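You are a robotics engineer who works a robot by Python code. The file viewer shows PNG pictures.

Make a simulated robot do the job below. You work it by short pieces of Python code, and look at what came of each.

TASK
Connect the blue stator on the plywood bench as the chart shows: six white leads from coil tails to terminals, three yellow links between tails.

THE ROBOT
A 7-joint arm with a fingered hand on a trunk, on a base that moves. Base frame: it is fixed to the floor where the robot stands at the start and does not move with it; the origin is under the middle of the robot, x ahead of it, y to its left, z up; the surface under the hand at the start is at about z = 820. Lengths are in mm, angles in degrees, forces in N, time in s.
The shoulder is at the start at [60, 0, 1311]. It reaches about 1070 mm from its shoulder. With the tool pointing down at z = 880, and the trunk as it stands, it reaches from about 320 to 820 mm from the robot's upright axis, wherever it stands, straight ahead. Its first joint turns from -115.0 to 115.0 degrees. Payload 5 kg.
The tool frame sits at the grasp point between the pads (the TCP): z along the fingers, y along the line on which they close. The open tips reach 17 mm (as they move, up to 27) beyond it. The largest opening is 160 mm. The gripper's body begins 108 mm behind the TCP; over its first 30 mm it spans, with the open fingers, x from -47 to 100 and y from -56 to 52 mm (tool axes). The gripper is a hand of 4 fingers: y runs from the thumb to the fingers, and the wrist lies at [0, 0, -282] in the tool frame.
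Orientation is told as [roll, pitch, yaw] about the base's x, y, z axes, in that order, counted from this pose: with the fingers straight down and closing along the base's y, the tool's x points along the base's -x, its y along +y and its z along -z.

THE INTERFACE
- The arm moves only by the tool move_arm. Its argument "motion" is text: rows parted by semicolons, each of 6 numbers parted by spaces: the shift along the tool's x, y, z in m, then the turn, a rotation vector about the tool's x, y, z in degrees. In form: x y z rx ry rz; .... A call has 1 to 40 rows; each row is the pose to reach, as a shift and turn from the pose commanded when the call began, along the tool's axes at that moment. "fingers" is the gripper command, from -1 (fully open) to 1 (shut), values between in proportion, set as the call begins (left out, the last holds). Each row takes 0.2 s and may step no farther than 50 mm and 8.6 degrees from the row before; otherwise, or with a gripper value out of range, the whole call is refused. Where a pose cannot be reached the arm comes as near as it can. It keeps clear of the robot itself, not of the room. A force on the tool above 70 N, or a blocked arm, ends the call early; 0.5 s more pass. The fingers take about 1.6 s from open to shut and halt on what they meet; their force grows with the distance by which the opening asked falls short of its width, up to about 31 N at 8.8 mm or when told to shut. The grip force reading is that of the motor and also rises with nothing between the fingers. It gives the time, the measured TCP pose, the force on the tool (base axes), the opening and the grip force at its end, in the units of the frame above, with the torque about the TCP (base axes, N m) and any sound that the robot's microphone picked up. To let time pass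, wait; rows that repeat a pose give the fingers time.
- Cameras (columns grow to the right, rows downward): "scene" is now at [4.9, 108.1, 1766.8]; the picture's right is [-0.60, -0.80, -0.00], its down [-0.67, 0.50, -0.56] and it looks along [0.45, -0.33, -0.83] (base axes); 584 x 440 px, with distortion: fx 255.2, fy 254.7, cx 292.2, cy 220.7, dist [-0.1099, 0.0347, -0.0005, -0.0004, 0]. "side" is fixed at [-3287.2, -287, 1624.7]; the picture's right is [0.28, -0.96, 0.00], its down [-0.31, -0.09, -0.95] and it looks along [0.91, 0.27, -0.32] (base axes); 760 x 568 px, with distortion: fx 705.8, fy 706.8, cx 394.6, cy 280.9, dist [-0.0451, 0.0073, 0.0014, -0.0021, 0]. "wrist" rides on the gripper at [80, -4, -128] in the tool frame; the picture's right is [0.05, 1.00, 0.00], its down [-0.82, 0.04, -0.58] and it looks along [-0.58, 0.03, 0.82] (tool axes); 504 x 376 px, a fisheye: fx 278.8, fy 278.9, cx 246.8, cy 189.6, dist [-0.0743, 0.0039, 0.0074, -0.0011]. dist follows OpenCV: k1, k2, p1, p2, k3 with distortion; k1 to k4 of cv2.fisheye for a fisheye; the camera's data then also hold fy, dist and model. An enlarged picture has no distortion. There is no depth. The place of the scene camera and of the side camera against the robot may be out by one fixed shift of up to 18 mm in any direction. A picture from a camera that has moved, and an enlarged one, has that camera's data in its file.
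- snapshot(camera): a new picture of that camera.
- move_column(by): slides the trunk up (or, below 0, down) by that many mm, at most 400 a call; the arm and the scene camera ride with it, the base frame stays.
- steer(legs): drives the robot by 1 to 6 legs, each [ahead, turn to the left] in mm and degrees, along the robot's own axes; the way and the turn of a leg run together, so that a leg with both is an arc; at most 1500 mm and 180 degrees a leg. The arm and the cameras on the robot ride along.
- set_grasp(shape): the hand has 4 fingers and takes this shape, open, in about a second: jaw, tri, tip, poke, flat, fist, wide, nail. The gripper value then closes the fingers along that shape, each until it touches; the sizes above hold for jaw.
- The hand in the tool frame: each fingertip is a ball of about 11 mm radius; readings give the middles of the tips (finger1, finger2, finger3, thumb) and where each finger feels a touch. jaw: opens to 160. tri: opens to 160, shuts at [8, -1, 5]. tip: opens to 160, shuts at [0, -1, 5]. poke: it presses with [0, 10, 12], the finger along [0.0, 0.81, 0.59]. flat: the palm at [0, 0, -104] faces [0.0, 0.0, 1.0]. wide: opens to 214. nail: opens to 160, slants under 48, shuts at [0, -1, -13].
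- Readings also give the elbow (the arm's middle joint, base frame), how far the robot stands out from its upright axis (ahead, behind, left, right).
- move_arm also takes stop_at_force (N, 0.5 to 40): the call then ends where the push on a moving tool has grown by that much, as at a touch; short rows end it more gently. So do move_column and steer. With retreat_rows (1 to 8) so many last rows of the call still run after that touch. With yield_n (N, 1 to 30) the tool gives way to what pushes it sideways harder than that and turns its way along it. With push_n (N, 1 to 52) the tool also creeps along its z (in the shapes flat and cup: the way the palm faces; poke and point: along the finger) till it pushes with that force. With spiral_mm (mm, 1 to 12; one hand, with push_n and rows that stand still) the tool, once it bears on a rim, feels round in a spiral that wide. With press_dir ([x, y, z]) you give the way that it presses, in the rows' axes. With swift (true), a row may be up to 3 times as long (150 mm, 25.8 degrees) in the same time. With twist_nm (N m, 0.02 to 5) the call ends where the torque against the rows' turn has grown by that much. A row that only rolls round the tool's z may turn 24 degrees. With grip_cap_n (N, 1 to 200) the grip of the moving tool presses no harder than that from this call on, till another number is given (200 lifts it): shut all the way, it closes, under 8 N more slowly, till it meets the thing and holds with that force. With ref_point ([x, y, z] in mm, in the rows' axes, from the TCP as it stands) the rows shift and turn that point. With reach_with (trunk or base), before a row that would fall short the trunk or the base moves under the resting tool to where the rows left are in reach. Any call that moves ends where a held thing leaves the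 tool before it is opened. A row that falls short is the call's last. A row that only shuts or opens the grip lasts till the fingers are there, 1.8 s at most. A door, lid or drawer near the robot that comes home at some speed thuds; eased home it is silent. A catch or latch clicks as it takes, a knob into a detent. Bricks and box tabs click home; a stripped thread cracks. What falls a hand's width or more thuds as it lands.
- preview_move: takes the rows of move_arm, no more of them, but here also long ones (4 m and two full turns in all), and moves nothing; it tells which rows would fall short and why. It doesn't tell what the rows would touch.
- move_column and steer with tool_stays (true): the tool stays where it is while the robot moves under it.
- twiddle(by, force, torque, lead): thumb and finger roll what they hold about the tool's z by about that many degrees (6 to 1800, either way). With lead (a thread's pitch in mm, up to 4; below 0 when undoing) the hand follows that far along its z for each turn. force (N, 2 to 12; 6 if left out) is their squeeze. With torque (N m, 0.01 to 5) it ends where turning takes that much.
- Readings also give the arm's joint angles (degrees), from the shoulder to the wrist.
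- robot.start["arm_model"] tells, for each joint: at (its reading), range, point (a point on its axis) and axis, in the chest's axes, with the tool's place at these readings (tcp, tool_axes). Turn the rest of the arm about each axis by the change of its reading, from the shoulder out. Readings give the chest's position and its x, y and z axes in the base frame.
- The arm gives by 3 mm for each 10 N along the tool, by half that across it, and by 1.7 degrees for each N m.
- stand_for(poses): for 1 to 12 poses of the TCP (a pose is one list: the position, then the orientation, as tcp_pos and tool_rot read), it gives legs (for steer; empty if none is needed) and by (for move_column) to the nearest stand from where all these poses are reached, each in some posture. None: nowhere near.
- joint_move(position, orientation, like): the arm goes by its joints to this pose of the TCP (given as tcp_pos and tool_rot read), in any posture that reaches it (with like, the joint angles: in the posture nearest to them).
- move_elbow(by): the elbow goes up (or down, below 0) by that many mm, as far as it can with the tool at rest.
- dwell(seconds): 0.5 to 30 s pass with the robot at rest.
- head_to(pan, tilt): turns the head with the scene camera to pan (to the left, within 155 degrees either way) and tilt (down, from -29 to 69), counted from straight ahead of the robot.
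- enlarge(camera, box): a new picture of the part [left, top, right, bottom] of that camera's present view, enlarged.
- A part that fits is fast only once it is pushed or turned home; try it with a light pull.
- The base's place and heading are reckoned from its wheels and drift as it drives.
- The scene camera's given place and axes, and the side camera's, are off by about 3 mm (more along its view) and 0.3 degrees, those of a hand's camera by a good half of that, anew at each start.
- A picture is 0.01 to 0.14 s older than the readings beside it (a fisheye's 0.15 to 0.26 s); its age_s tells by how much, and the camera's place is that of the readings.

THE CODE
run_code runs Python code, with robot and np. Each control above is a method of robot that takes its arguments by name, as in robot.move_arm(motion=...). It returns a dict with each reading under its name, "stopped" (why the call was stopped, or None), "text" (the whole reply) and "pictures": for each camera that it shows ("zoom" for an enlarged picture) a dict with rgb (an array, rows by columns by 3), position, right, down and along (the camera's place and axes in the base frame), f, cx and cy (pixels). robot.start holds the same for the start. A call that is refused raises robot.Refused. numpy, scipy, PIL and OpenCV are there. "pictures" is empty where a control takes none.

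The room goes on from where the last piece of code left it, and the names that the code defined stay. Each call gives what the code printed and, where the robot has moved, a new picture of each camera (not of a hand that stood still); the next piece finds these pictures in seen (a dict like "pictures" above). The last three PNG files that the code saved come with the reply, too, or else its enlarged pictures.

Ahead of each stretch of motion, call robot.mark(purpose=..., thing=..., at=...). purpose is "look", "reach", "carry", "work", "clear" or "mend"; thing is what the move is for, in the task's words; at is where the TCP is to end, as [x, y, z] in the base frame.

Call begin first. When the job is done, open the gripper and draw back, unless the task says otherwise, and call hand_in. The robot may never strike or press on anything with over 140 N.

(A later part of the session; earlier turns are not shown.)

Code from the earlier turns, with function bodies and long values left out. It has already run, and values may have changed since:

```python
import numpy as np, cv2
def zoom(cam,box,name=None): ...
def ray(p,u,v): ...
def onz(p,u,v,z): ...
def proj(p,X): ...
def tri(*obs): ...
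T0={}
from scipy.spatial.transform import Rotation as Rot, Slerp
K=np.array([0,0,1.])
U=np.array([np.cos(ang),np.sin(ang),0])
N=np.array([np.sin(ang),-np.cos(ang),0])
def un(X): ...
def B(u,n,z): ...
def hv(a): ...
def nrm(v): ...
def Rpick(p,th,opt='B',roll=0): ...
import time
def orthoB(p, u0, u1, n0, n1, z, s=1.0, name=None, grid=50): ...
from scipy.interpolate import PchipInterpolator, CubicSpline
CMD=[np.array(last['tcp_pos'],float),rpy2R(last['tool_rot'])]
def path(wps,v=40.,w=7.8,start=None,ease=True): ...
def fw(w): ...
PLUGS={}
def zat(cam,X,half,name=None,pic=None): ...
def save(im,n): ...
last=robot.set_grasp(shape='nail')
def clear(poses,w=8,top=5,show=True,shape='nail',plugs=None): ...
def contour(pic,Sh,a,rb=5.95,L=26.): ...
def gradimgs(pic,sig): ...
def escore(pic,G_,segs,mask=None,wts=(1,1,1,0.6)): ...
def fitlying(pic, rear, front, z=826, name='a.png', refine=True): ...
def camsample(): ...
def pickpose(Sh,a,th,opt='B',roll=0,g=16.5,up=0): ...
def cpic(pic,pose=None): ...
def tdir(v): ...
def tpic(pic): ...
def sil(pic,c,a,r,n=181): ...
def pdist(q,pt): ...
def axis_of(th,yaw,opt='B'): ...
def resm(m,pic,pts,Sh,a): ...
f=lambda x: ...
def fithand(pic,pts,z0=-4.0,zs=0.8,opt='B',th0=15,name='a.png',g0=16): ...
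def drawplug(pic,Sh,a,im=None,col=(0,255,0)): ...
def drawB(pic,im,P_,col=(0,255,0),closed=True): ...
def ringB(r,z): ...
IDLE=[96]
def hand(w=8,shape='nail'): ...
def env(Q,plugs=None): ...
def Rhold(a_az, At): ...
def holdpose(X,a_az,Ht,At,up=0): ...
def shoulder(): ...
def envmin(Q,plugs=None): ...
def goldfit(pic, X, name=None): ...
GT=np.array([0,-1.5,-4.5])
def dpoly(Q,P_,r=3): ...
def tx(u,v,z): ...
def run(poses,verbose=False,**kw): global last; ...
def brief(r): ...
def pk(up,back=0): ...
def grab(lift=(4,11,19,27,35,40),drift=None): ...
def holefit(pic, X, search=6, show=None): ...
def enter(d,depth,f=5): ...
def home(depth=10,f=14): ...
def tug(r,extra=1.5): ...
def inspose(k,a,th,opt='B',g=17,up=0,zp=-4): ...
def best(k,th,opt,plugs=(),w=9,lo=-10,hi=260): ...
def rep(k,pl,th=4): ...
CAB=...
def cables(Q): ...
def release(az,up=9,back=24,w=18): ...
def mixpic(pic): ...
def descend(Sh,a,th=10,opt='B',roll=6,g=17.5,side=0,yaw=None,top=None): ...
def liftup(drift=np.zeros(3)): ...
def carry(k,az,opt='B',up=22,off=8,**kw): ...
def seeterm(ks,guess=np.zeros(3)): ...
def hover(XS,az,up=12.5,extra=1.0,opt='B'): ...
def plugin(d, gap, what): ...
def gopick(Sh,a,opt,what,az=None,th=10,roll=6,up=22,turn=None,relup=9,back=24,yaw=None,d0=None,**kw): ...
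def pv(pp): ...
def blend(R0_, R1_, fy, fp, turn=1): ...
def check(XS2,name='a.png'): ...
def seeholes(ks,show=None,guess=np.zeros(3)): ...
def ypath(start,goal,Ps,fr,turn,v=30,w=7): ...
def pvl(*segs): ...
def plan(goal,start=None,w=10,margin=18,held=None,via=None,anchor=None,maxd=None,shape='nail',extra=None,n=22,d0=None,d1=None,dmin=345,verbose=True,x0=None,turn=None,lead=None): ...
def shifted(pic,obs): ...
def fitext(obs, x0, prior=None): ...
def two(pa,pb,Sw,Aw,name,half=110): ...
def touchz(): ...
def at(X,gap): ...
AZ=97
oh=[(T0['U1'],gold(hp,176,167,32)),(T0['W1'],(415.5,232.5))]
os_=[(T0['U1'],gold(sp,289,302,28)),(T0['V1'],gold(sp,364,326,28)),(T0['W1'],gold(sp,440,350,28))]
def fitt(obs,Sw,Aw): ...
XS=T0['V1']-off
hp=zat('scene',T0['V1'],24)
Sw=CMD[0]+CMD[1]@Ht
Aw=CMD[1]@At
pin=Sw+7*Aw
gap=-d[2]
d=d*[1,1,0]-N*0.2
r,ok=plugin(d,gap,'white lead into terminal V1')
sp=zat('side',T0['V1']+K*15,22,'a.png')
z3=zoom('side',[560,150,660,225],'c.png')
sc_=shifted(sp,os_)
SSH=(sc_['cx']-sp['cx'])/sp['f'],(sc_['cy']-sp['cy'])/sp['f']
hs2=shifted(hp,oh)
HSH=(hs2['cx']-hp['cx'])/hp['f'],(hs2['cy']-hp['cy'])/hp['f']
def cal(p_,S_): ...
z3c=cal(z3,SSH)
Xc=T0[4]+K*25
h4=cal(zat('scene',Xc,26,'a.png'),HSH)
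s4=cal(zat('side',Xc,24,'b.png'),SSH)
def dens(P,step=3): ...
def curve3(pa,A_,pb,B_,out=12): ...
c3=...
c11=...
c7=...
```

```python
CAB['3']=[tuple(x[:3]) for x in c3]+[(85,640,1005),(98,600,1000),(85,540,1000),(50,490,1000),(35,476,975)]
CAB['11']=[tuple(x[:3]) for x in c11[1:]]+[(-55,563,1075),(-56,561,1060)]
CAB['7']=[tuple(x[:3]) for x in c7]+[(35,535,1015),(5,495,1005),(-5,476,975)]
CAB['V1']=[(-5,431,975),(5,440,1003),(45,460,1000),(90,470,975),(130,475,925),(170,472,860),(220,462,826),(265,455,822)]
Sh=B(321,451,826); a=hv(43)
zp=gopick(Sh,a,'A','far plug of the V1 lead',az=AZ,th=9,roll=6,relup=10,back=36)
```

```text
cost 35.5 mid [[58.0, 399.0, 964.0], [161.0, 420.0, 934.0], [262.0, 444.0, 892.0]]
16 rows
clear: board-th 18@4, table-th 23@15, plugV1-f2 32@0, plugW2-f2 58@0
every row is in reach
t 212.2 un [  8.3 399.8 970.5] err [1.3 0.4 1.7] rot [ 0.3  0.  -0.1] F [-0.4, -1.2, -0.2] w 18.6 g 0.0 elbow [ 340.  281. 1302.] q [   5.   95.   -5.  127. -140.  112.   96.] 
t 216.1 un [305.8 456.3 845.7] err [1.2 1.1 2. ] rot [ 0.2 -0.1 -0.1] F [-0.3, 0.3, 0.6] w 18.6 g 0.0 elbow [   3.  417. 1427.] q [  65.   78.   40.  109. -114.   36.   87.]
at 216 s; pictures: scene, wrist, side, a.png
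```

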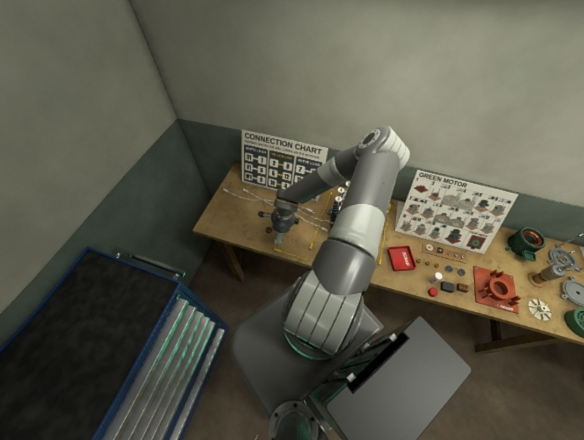

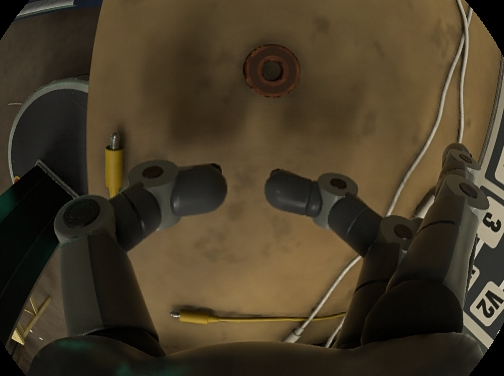

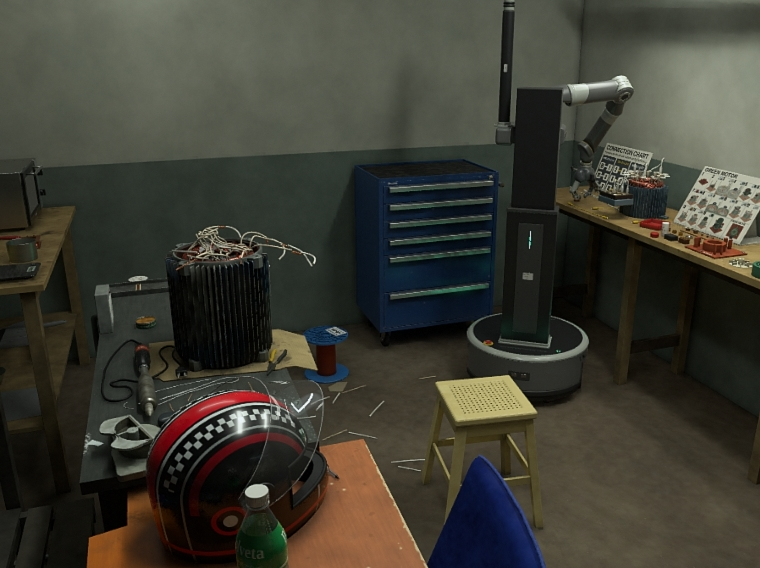

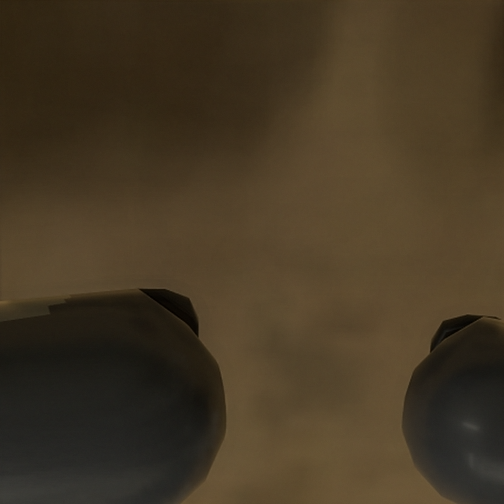

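```python
z1=zoom('scene',[250,175,370,275],'a.png'); z3=zoom('side',[555,140,675,230],'b.png'); z2=zoom('wrist',[252,120,504,372],'c.png')
```

```text
at 216 s; pictures: a.png, b.png, c.png
```

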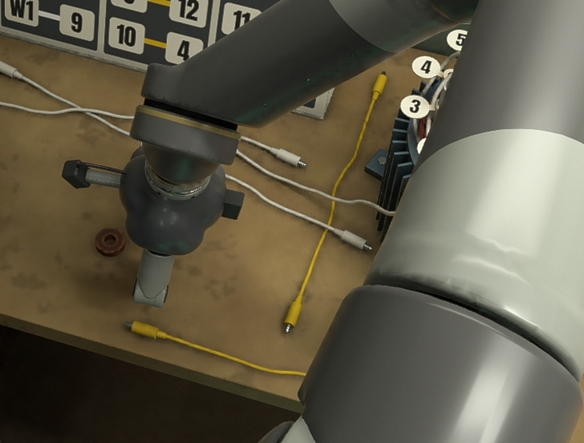

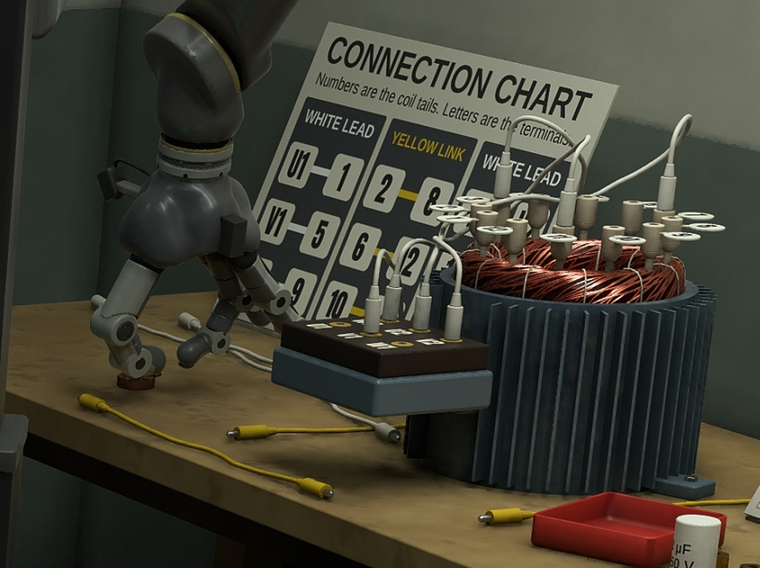

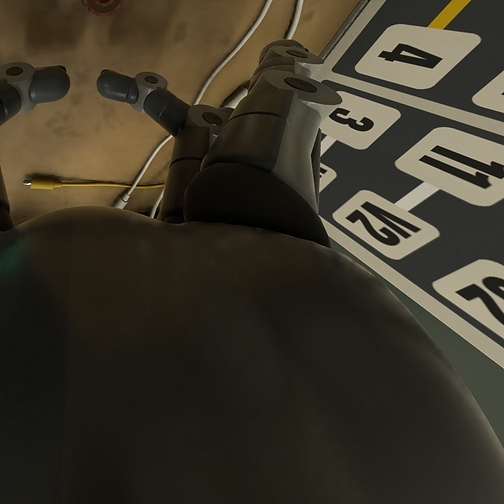

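```python
z2=zoom('wrist',[380,140,500,260]); save(np.clip((z2['rgb']/255.)**0.6*255,0,255).astype(np.uint8),'c.png'); z3=zoom('side',[575,175,625,212],'b.png'); z1=zoom('scene',[270,190,340,243],'a.png')
print([un(CMD[0]+CMD[1]@np.array(t)) for t in last['fingertips']], last['touch'])
```

```text
Traceback (most recent call last):
  File "code125", line 2, in <module>
    print([un(CMD[0]+CMD[1]@np.array(t)) for t in last['fingertips']], last['touch'])
                                                                       ~~~~^^^^^^^^^
KeyError: 'touch'
at 216 s; pictures: c.png, b.png, a.png
```

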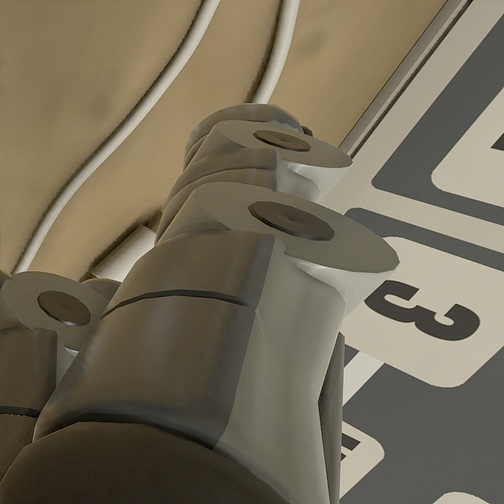

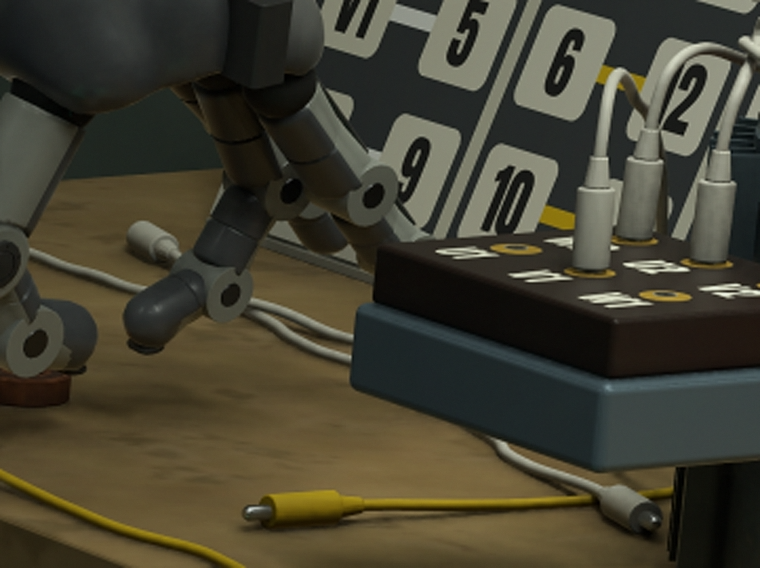

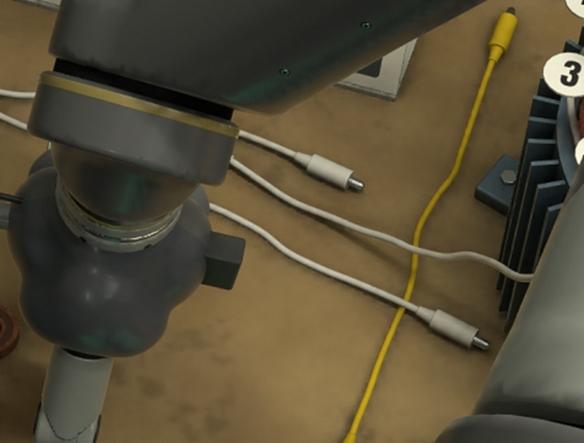

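```python
w_=mixpic(z2); h_=cal(z1,HSH)
print('plug',[un(onz(w_,*q,826)) for q in [(108,272),(150,235)]])
print('#5 wrist',[un(onz(w_,*q,822)) for q in [(25,265),(60,200),(130,115),(210,10)]])
print('#6 wrist',[un(onz(w_,*q,822)) for q in [(260,100),(280,60),(290,5)]])
print('V1 head',[un(onz(h_,*q,822)) for q in [(232,160),(290,200),(350,226)]])
print('#6 head',[un(onz(h_,*q,z_)) for q,z_ in [((240,133),822),((310,165),826),((350,180),826)]])
print('#5 head',[un(onz(h_,*q,z_)) for q,z_ in [((212,207),822),((280,248),822),((350,280),822),((435,320),826),((475,337),826)]])
print([un(CMD[0]+CMD[1]@np.array(t)) for t in last['fingertips']])
im=orthoB(cal(zoom('scene',[215,160,375,280]),HSH),60,700,350,720,822,s=1.6,name='a.png')
```

```text
plug [array([283.2, 620.5, 826. ]), array([301.8, 629.4, 826. ])]
#5 wrist [array([280. , 585.9, 822. ]), array([309.5, 586.7, 822. ]), array([344.7, 597.1, 822. ]), array([381.7, 605.9, 822. ])]
#6 wrist [array([358.1, 645.7, 822. ]), array([372. , 643.6, 822. ]), array([388.5, 634.3, 822. ])]
V1 head [array([271.3, 621.1, 822. ]), array([230.5, 604.2, 822. ]), array([192.3, 597.5, 822. ])]
#6 head [array([272.8, 641.5, 822. ]), array([225.9, 629.1, 826. ]), array([200.7, 626.1, 826. ])]
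#5 head [array([272.2, 585.3, 822. ]), array([226.3, 570.2, 822. ]), array([182.2, 561.7, 822. ]), array([129.4, 548.4, 826. ]), array([105.5, 544.6, 826. ])]
[array([348.5, 571.9, 876.8]), array([305.5, 474. , 857.2]), array([289.9, 577. , 863.1]), array([299.9, 432. , 854.8])]
at 216 s; pictures: a.png
```

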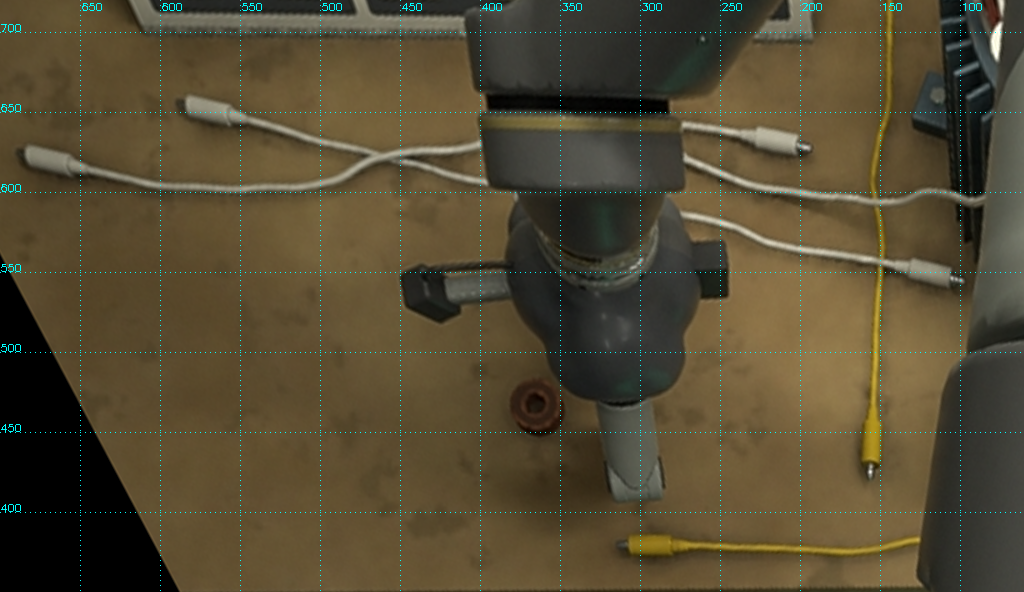

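```python
Sh=B(306,631.5,826); a=hv(10)
IDLE[0]=125
for opt in 'AB':
    for th in (5,9):
        print(opt,th,end=' '); clear([pickpose(Sh,a,th,opt,6,g=17.5)],18)
# lead 5, near plug
S5=B(105.5,544.6,826)
for th in (10,20,25,30,35):
    for yw in (206,216,196):
        print('#5',th,yw,end=' '); clear([pickpose(S5,hv(yw),th,'A',7,g=19)],18,top=4)
```

```text
A 5 clear: chart-idle -14@0, table-th 1@0, wall-idle 100@0, stator-idle 117@0, labels-palm 133@0
A 9 clear: chart-idle -12@0, table-th 1@0, wall-idle 101@0, stator-palm 111@0, labels-wrist 122@0
B 5 clear: table-th 1@0, chart-th 11@0, stator-cam 61@0, labels-cam 81@0, coil-cam 85@0
B 9 clear: table-th 1@0, chart-th 12@0, stator-cam 54@0, coil-cam 79@0, labels-cam 80@0
#5 10 206 clear: stator-cam -28@0, coil-cam -23@0, tails-cam -5@0, table-th 0@0
#5 10 216 clear: stator-cam -29@0, coil-cam -23@0, tails-cam -5@0, table-th 0@0
#5 10 196 clear: stator-cam -23@0, coil-cam -20@0, tails-cam -4@0, table-th 0@0
#5 20 206 clear: stator-cam -14@0, coil-cam -7@0, table-th -0@0, tails-cam 8@0
#5 20 216 clear: stator-cam -14@0, coil-cam -6@0, table-th -0@0, tails-cam 6@0
#5 20 196 clear: stator-cam -14@0, coil-cam -7@0, table-th -0@0, tails-cam 5@0
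#5 25 206 clear: stator-cam -11@0, table-th -0@0, coil-cam 5@0, labels-cam 6@0
#5 25 216 clear: stator-cam -11@0, table-th -0@0, labels-cam 6@0, coil-cam 8@0
#5 25 196 clear: stator-cam -11@0, table-th -0@0, coil-cam 3@0, labels-cam 7@0
#5 30 206 clear: stator-cam -4@0, table-th -1@0, labels-cam 5@0, coil-cam 18@0
#5 30 216 clear: stator-cam -1@0, table-th -1@0, labels-cam 7@0, coil-cam 22@0
#5 30 196 clear: stator-cam -6@0, table-th -1@0, labels-cam 5@0, coil-cam 14@0
#5 35 206 clear: table-th -1@0, stator-cam 6@0, labels-cam 12@0, coil-cam 29@0
#5 35 216 clear: table-th -1@0, stator-cam 11@0, labels-cam 16@0, coil-cam 34@0
#5 35 196 clear: stator-th -3@0, table-th -1@0, labels-cam 8@0, coil-cam 25@0
at 216 s; pictures: none, as the robot has not moved
```

```python
CAB['V1']=[(-5,431,975),(5,445,1000),(30,475,990),(70,520,940),(110,555,880),(150,580,840),(192,597,823)]
pg=pickpose(Sh,a,8,'B',6,g=17.5,up=22)
wp=plan(pg,w=18,extra=cables,d0=K+N*0.3,d1=-K,turn=1,margin=22); pp=path(wp,v=36,w=7.8); c=clear(pp,18,top=4); t=pv(pp); print(len(pp),t)
if c>8 and 'every row' in t:
    robot.mark(purpose='mend',thing='far plug of the V1 lead, swept toward the chart',at=[float(x) for x in pg[0]-K*22])
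    r=run(pp); time.sleep(0.3); zp=zat('wrist',Sh-13*a,60,'a.png')
```

```text
cost 34.9 mid [[303.0, 485.0, 854.0], [298.0, 543.0, 853.0], [293.0, 600.0, 849.0]]
clear: chart-th 19@20, table-th 23@20, stator-cam 56@20, labels-cam 67@20
21 every row is in reach
t 220.8 un [293.6 623.  845.1] err [2.  0.4 1.4] rot [0.  0.2 0.2] F [-0.9, -0.1, -0.3] w 18.6 g 0.1 elbow [   7.  423. 1357.] q [  65.   89.   49.   72.  -77.   53. -120.]
at 221 s; pictures: scene, wrist, side, a.png
```

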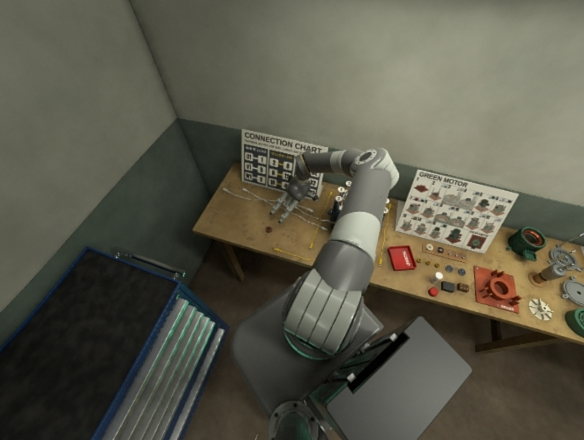

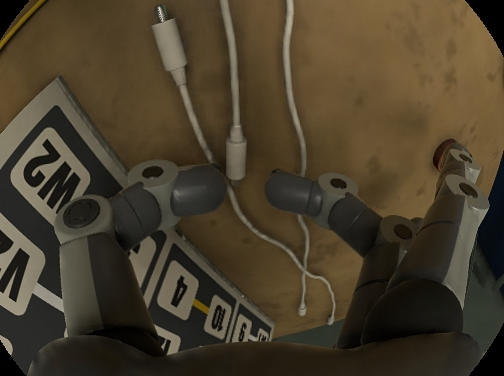

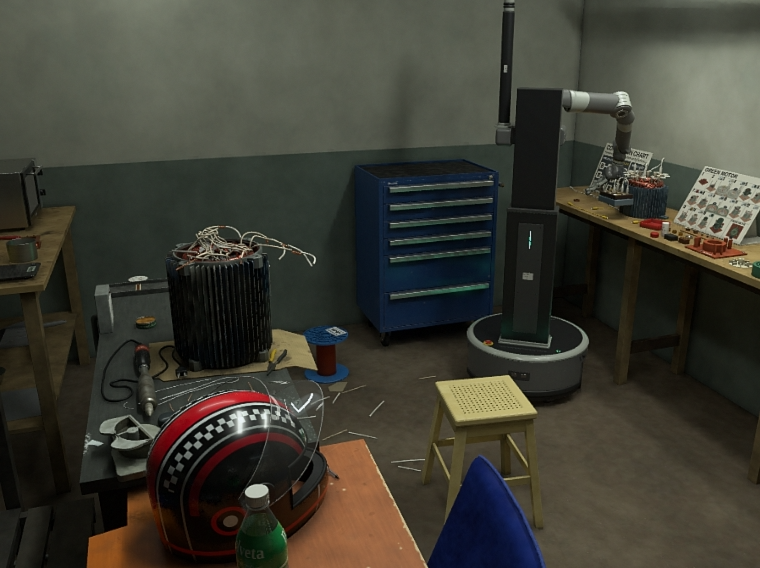

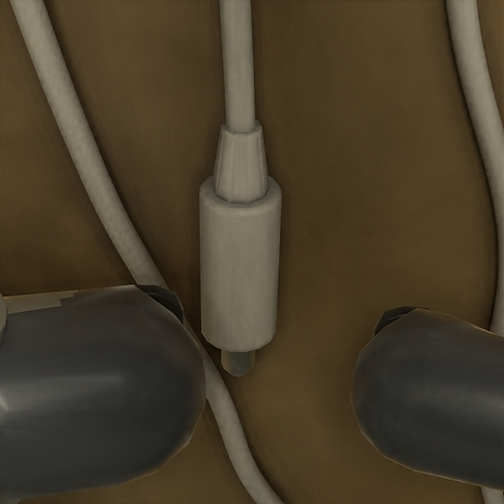

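```python
mp=mixpic(zp)
Sh,a=fitlying(mp,(241,192),(238,333))
yv=nrm(np.cross(a,K)); yv=yv if yv@N<0 else -yv
for q in [(60,115),(110,205),(150,275),(215,385),(245,465),(465,50),(495,170),(500,290)]:
    X=onz(mp,*q,822); print(q,'g %.1f y %.1f'%(-(X-Sh)@a,(X-Sh)@yv))
```

```text
shoulder [303.6 633.8 826. ] dir 10.6
(60, 115) g 35.7 y -24.7
(110, 205) g 20.8 y -18.9
(150, 275) g 7.7 y -13.6
(215, 385) g -16.4 y -3.5
(245, 465) g -37.1 y 2.1
(465, 50) g 44.8 y 30.8
(495, 170) g 25.6 y 38.5
(500, 290) g 2.7 y 43.4
at 221 s; pictures: a.png
```

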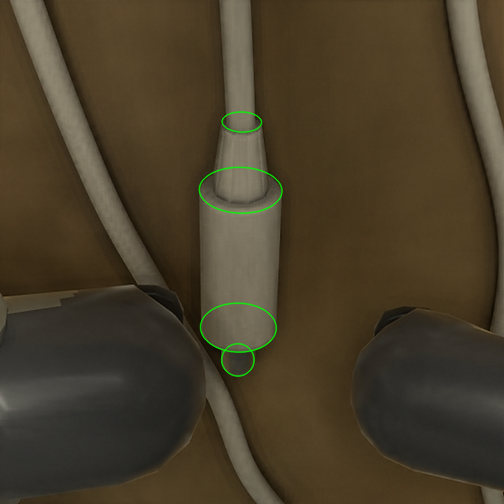

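```python
R=Rpick(a,8,'B',6); y=nrm(R[:,1]*[1,1,0]); P0=Sh-a*18.5-R@GT
print(un(CMD[0]-P0), y@yv)
pp=[(P0+K*h+y*s_,R) for h,s_ in ((17,0),(12,0.5),(8.5,1.5),(6,3),(4.8,5.5),(4,8),(3,10),(2,10.8),(1,11),(0,11),(-1,11),(-2,11),(-3,11))]
r=run(pp,stop_at_force=3.0); time.sleep(0.2); print(un(CMD[0]-P0))
zp=zoom('wrist',[190,126,304,240],'a.png')
```

```text
[ 3.4 -2.1 22. ] 0.9999999999999999
t 223.9 un [294.1 615.2 823.6] err [1.5 0.4 0.1] rot [0.  0.1 0.1] F [-1.4, -0.6, 2.0] w 18.7 g 0.0 elbow [   6.  419. 1341.] q [  65.   92.   49.   70.  -79.   52. -120.] STOP stopped in row 13: the force on the tool changed by as much as was ask
[ 4.5 -9.9  1.8]
at 224 s; pictures: scene, wrist, side, a.png
```

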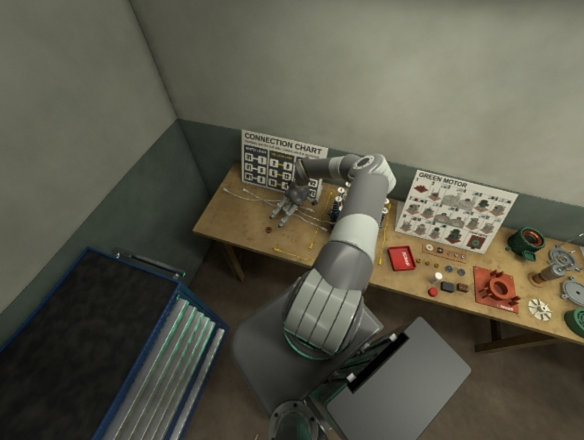

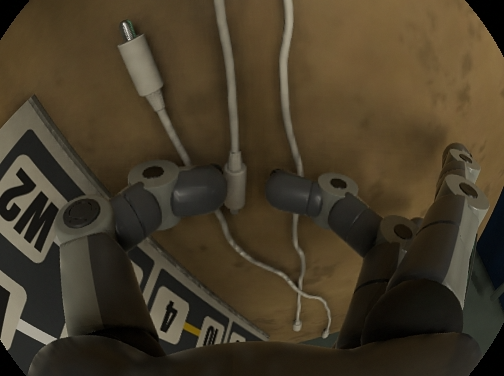

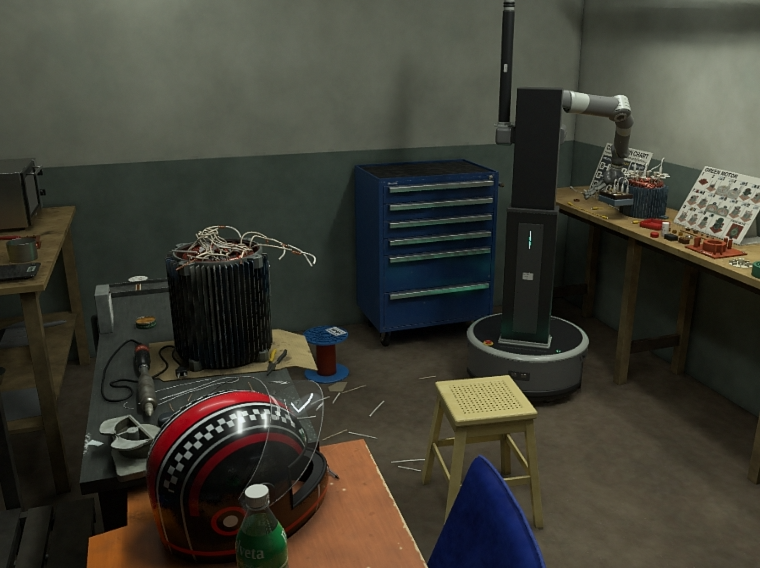

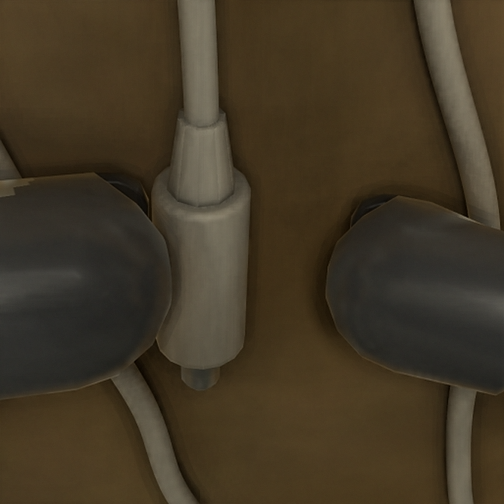

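```python
r=grab()
zp=zoom('wrist',[190,126,304,240],'a.png')
IDLE[0]=96
Sn=B(330,442,826); an=hv(48)
pe=pickpose(Sn,an,6,'B',8,g=18.5,up=2)
p0,Rc=CMD[0].copy(),CMD[1]; Rm=Slerp([0,1],Rot.from_matrix([Rc,pe[1]]))
lift=[(p0+K*h,Rc) for h in (4,11,19)]
pp=path([(B(304,590,872),Rm(0.2).as_matrix()),(B(326,520,888),Rm(0.6).as_matrix()),(B(322,458,862),Rm(0.93).as_matrix()),(pe[0]+K*10,pe[1]),pe],start=lift[-1],v=26,w=6)
print(len(pp),pvl(lift,pp)); clear(pp,8); print([round(float(np.linalg.norm(p_-T0['V1']-K*36))) for p_,_ in pp])
print([un(pe[0]+pe[1]@np.array(t)) for t in last['fingertips']])
```

```text
t 226.0 un [294.4 614.5 823.2] err [ 1.8 -0.2  0.7] rot [ 0.3  0.2 -0. ] F [-0.5, 0.8, 3.4] w 3.0 g 8.2 elbow [   6.  419. 1341.] q [  65.   92.   49.   70.  -79.   52. -120.] 
    ['mean force: [-0.34, 0.11, 3.2]', 'touch: [[32.3, 101.5, 10.0], [-1.1, 4.1, -2.5], -, [-1.2, -7.6, -3.7]]']
   tips [[30.0, 103.6, 0.4], [0.5, 11.2, -11.2], [-29.7, 103.2, 0.7], [0.3, -15.5, -14.3]]
11 every row is in reach
clear: table-idle -0@10, chart-th 35@0, stator-cam 62@0, labels-cam 65@1, coil-cam 83@0
[371, 364, 360, 359, 356, 351, 348, 347, 346, 348, 352]
[array([259.9, 350.1, 834.7]), array([308.2, 435. , 836.3]), array([318.1, 338.1, 840.5]), array([314.1, 461.3, 835.7])]
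at 226 s; pictures: scene, wrist, side, a.png
```

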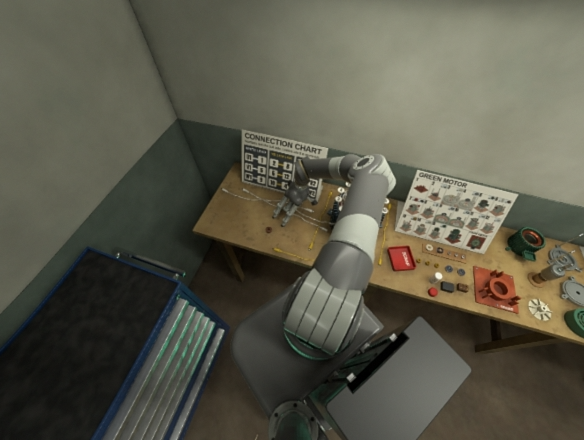

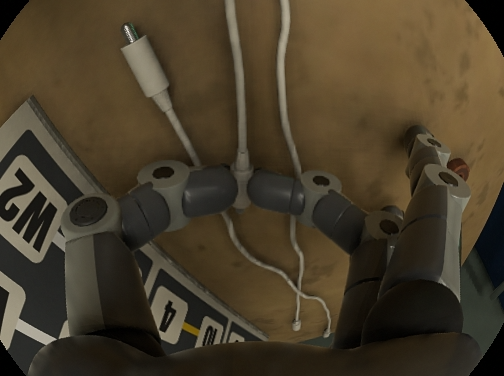

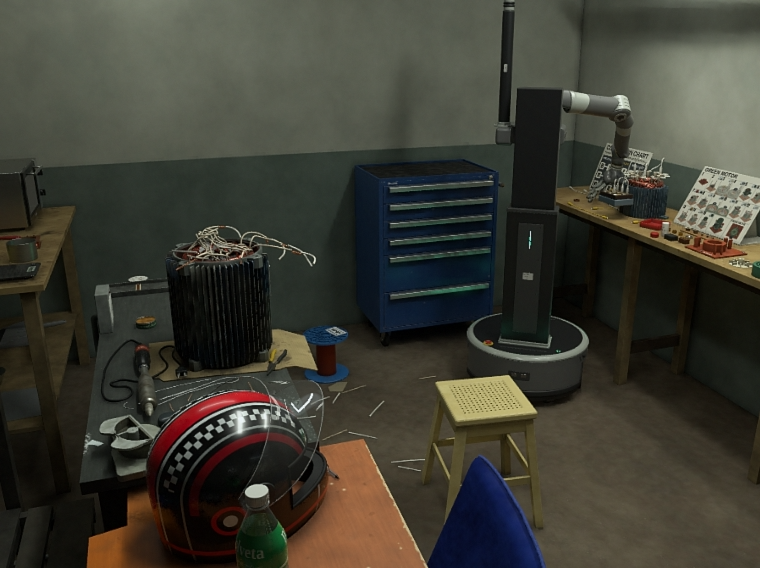

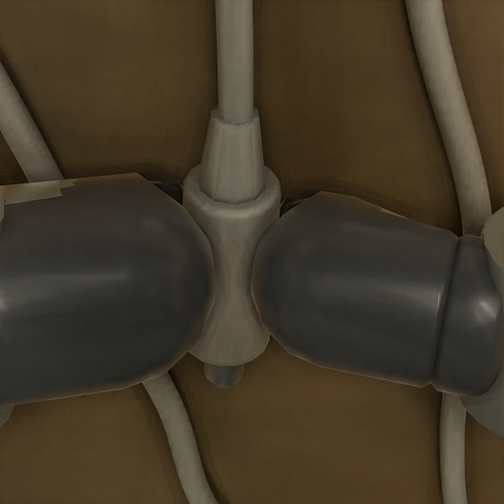

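```python
robot.mark(purpose='mend',thing='far plug of the V1 lead, to the free part of the bench',at=[float(x) for x in pe[0]])
r=run(lift+pp+[pe])
zp=zoom('wrist',[190,126,304,240],'a.png')
```

```text
t 229.5 un [314.  445.5 823.3] err [ 2.1  1.5 -0.5] rot [ 0.2 -0.1 -0.2] F [0.1, -1.9, 0.5] w 2.4 g 7.9 elbow [  19.  425. 1378.] q [  63.   86.   45.   95.  -87.   49. -132.] 
    ['touch: [-, [-2.0, 4.3, -2.9], -, [-1.2, -8.2, -3.0]]']
at 230 s; pictures: scene, wrist, side, a.png
```

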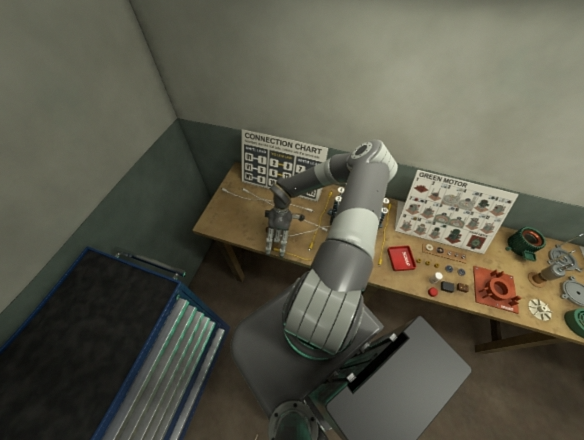

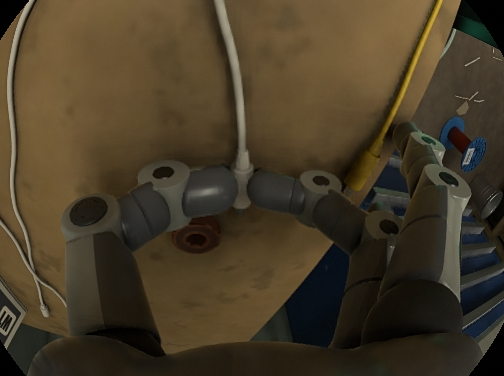

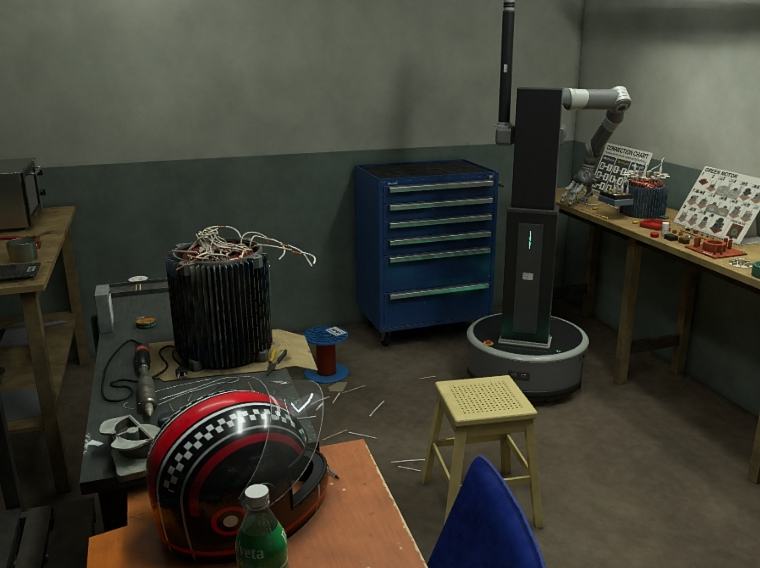

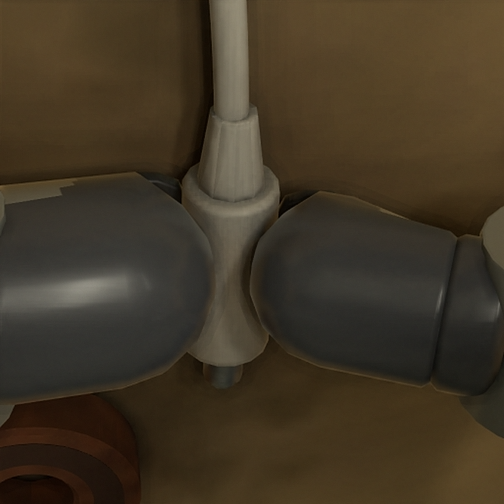

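```python
CAB['V1']=[(-5,431,975),(5,438,1000),(40,450,990),(90,460,950),(130,465,890),(170,468,845),(220,464,824),(270,455,822)]
IDLE[0]=125
p0,Rc=CMD[0].copy(),CMD[1]
rel=[(p0,Rc),(p0,Rc),(p0+K*2,Rc),(p0+K*9,Rc),(p0+K*18,Rc)]
Sh=Sn.copy(); a=an
pg=pickpose(Sh,a,9,'A',6,g=17.5,up=22)
wp=plan(pg,start=rel[-1],w=18,extra=cables,d0=K,d1=-K,turn=-1,margin=24,x0=np.r_[np.tile([0,0,0.5],4),np.zeros(6)],lead=0); pp=path(wp,start=rel[-1],v=36,w=8.2); c=clear(pp,18,top=4); t=pvl(rel,pp); print(len(pp),t)
if c>8 and 'every row' in t:
    robot.mark(purpose='mend',thing='far plug of the V1 lead, gripped from the other side',at=[float(x) for x in pg[0]-K*22])
    run(rel,fingers=fw(18)); r=run(pp); time.sleep(0.3); zp=zat('wrist',Sh-13*a,55,'a.png')
```

```text
cost 47.6 mid [[312.0, 445.0, 850.0], [313.0, 446.0, 854.0], [314.0, 447.0, 850.0]]
clear: table-th 21@0, stator-cam 117@0, chart-idle 124@23, labels-cam 125@0
24 every row is in reach
t 231.7 un [313.5 443.6 842.1] err [ 1.6 -0.3  0.3] rot [ 0.1 -0.3 -0.1] F [-0.5, -0.1, 0.3] w 17.6 g 0.1 elbow [  17.  420. 1393.] q [  64.   83.   46.   97.  -87.   50. -131.] 
t 236.9 un [315.3 448.8 843.8] err [1.2 1.1 0.1] rot [ 0.   0.1 -0.1] F [-0.3, 1.1, -0.2] w 17.7 g 0.0 elbow [ -41.  415. 1367.] q [  73.   87.   50.  109. -121.   49.   72.]
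at 237 s; pictures: scene, wrist, side, a.png
```

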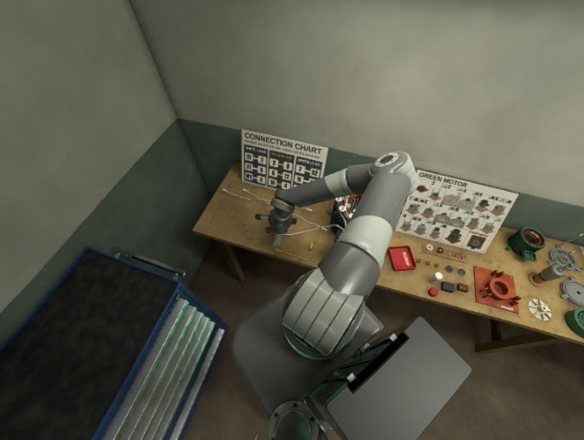

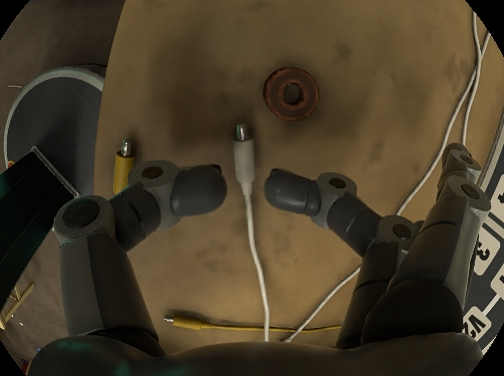

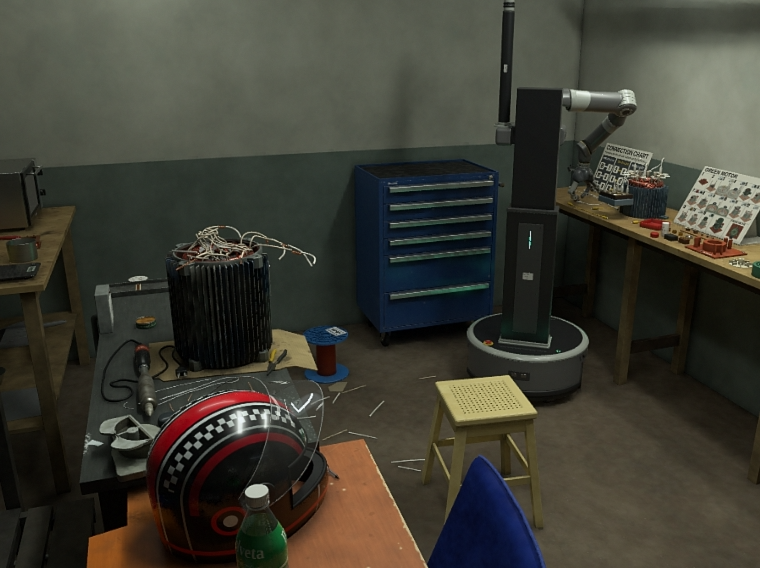

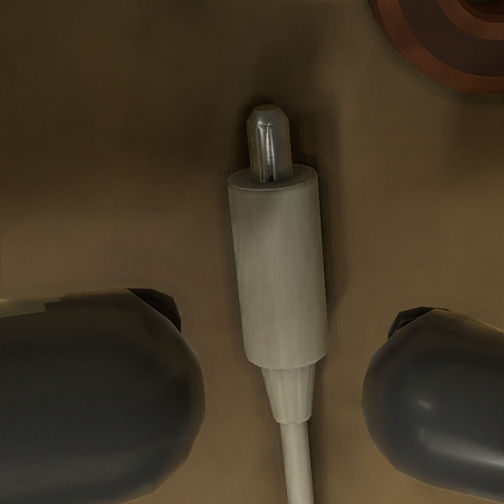

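```python
mp=mixpic(zp)
Sh,a=fitlying(mp,(287,353),(273,177))
robot.mark(purpose='reach',thing='far plug of the V1 lead',at=[float(x) for x in pickpose(Sh,a,9,'A',6,g=19)[0]])
r=descend(Sh,a,th=9,opt='A',roll=6,g=19.5)
if r['stopped']: r=grab()
zp=zoom('wrist',[200,126,294,220],'b.png')
```

```text
shoulder [329.2 443.  826. ] dir 55.2
t 239.6 un [312.2 453.  820.6] err [-0.   1.6 -0. ] rot [ 0.2 -0.  -0.1] F [0.7, 0.0, 2.2] w 17.4 g 0.1 elbow [ -35.  415. 1357.] q [  72.   90.   48.  105. -118.   46.   63.] STOP stopped in row 11: the force on the tool changed by as much as was ask
    ['touch: [-, -, -, [-8.1, -23.1, -1.5]]']
above plan -1.1
t 241.8 un [313.6 451.3 820.1] err [ 1.4 -0.   0.8] rot [ 0.1 -0.1 -0.1] F [-0.1, 0.2, 3.2] w 5.7 g 4.9 elbow [ -36.  412. 1356.] q [  72.   90.   48.  105. -119.   46.   63.] 
    ['mean force: [-0.4, 0.03, 2.94]', 'touch: [-, [-1.5, 3.3, -9.2], [-32.1, 107.7, 7.5], [-1.5, -8.8, -7.5]]']
   tips [[30.4, 108.0, -2.0], [-0.3, 12.7, -12.7], [-29.7, 109.0, -3.6], [0.1, -16.0, -15.2]]
at 242 s; pictures: scene, wrist, side, a.png, b.png
```

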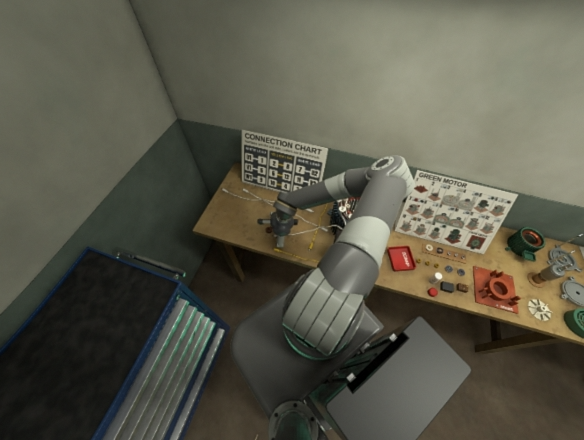

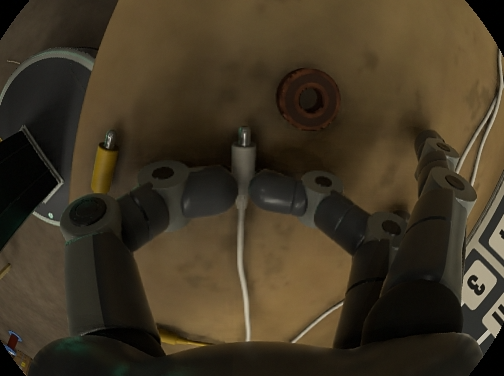

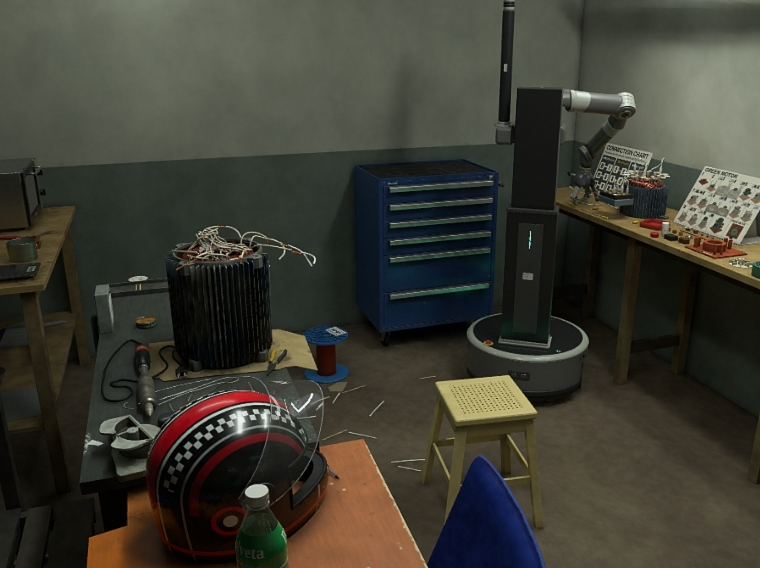

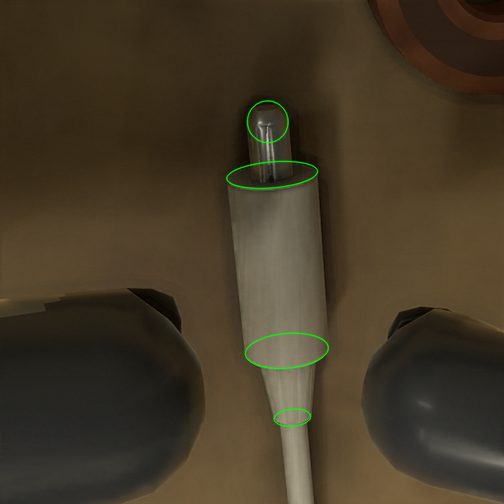

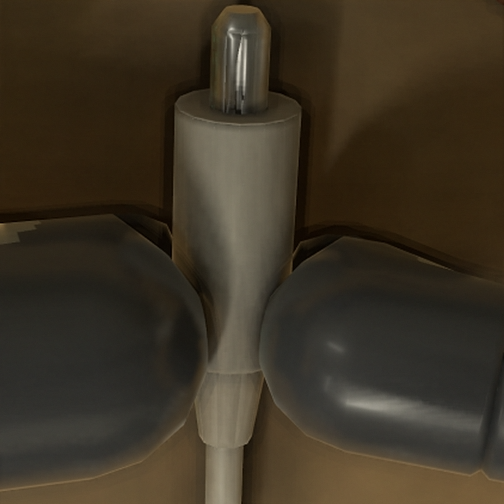

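```python
IDLE[0]=96
Hq=np.array([18.5,-2.5,-3.5]); Aq=axis_of(3,0,'A')
for az in (15,20,25,30,35,40):
    print(az,end=' '); clear([holdpose(T0[5],az,Hq,Aq,up=0)],4,top=5)
p0,Rc=CMD[0].copy(),CMD[1]
lift=[(p0+K*h+(-U*6+N*2)*d_,Rc) for h,d_ in ((4,0),(11,0),(19,0.1),(28,0.4),(38,1))]
AZ=27
del CAB['V1']
pe=holdpose(T0[5]+hv(AZ)*14+N*8,AZ,Hq,Aq,up=27)
wp=plan(pe,start=lift[-1],w=8,held=(Hq,Aq),d0=K,d1=-hv(AZ)-K*0.3,margin=22); pp=path(wp,start=lift[-1],v=28,w=6.8); c=clear(pp,8); print(len(pp),pvl(lift,pp,[holdpose(T0[5],AZ,Hq,Aq,up=-5)]))
```

```text
15 clear: chart-wrist -39@0, tails-th 6@0, labels-th 9@0, plug3-th 21@0, coil-th 38@0
20 clear: chart-wrist -15@0, tails-th 6@0, labels-th 9@0, plug3-th 17@0, coil-th 38@0
25 clear: tails-th 6@0, chart-wrist 9@0, labels-th 9@0, plug3-th 13@0, coil-th 38@0
30 clear: tails-th 6@0, plug3-th 8@0, labels-th 10@0, chart-wrist 33@0, coil-th 38@0
35 clear: plug3-th 4@0, tails-th 6@0, labels-th 9@0, coil-th 38@0, chart-palm 46@0
40 clear: plug3-th -2@0, tails-th 6@0, labels-th 9@0, coil-th 38@0, stator-cam 53@0
cost 91.9 mid [[268.0, 492.0, 940.0], [193.0, 566.0, 1009.0], [114.0, 642.0, 1060.0]]
clear: chart-idle 17@12, plug3-th 29@18, tails-th 33@18, labels-th 36@18, table-idle 39@0
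19 would fall short: row 24, 25 (row 24: the arm is stretched; short by 3.0 mm and 2.0 degrees; the last pose is in reach with the trunk moved by -50.0 m
at 242 s; pictures: scene, wrist, side
```

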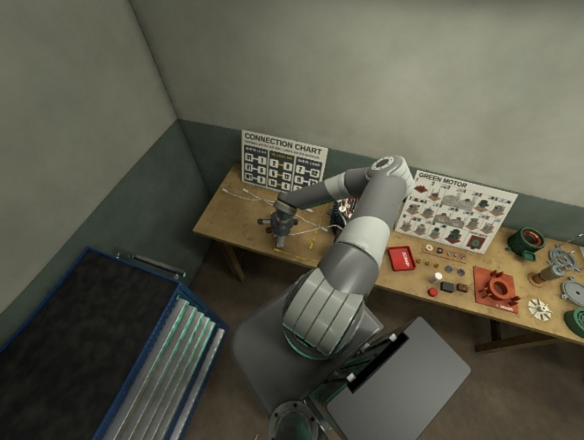

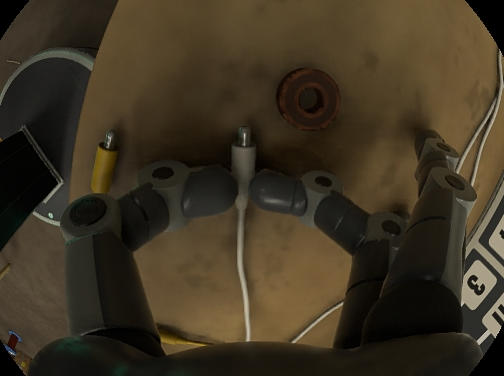

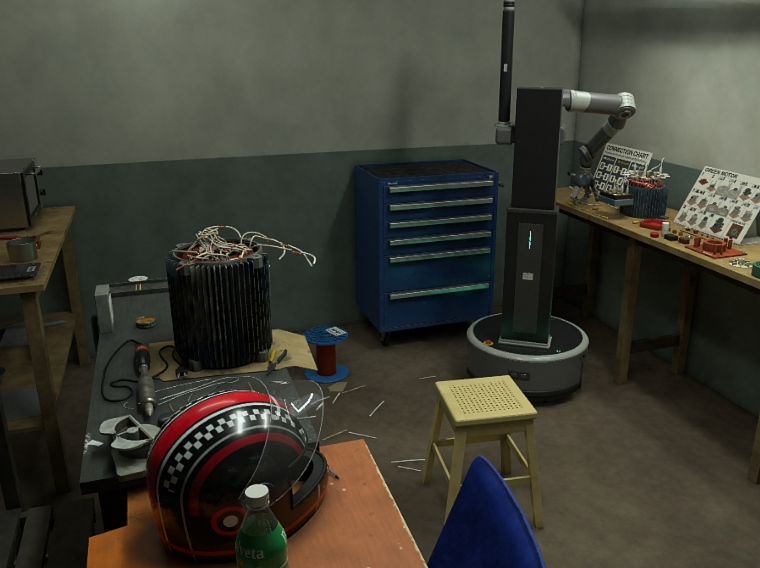

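```python
AZ=31
pe=holdpose(T0[5]+hv(AZ)*14+N*5,AZ,Hq,Aq,up=27)
wp=plan(pe,start=lift[-1],w=8,held=(Hq,Aq),d0=K,d1=-hv(AZ)-K*0.3,margin=24); pp=path(wp,start=lift[-1],v=28,w=6.8); c=clear(pp,8); t=pvl(lift,pp,[holdpose(T0[5]+N*4,AZ,Hq,Aq,up=-6)]); print(len(pp),t)
print([np.round(np.linalg.norm(un(p_-282*R_[:,2])-shoulder())) for p_,R_ in pp])
```

```text
cost 35.5 mid [[272.0, 490.0, 941.0], [202.0, 560.0, 1011.0], [125.0, 635.0, 1062.0]]
clear: chart-idle 21@12, plug3-th 23@17, tails-th 33@17, labels-th 36@17, table-idle 39@0
18 every row is in reach
[np.float64(515.0), np.float64(518.0), np.float64(527.0), np.float64(540.0), np.float64(554.0), np.float64(570.0), np.float64(586.0), np.float64(603.0), np.float64(621.0), np.float64(639.0), np.float64(657.0), np.float64(677.0), np.float64(697.0), np.float64(718.0), np.float64(739.0), np.float64(757.0), np.float64(769.0), np.float64(773.0)]
at 242 s; pictures: scene, wrist, side
```

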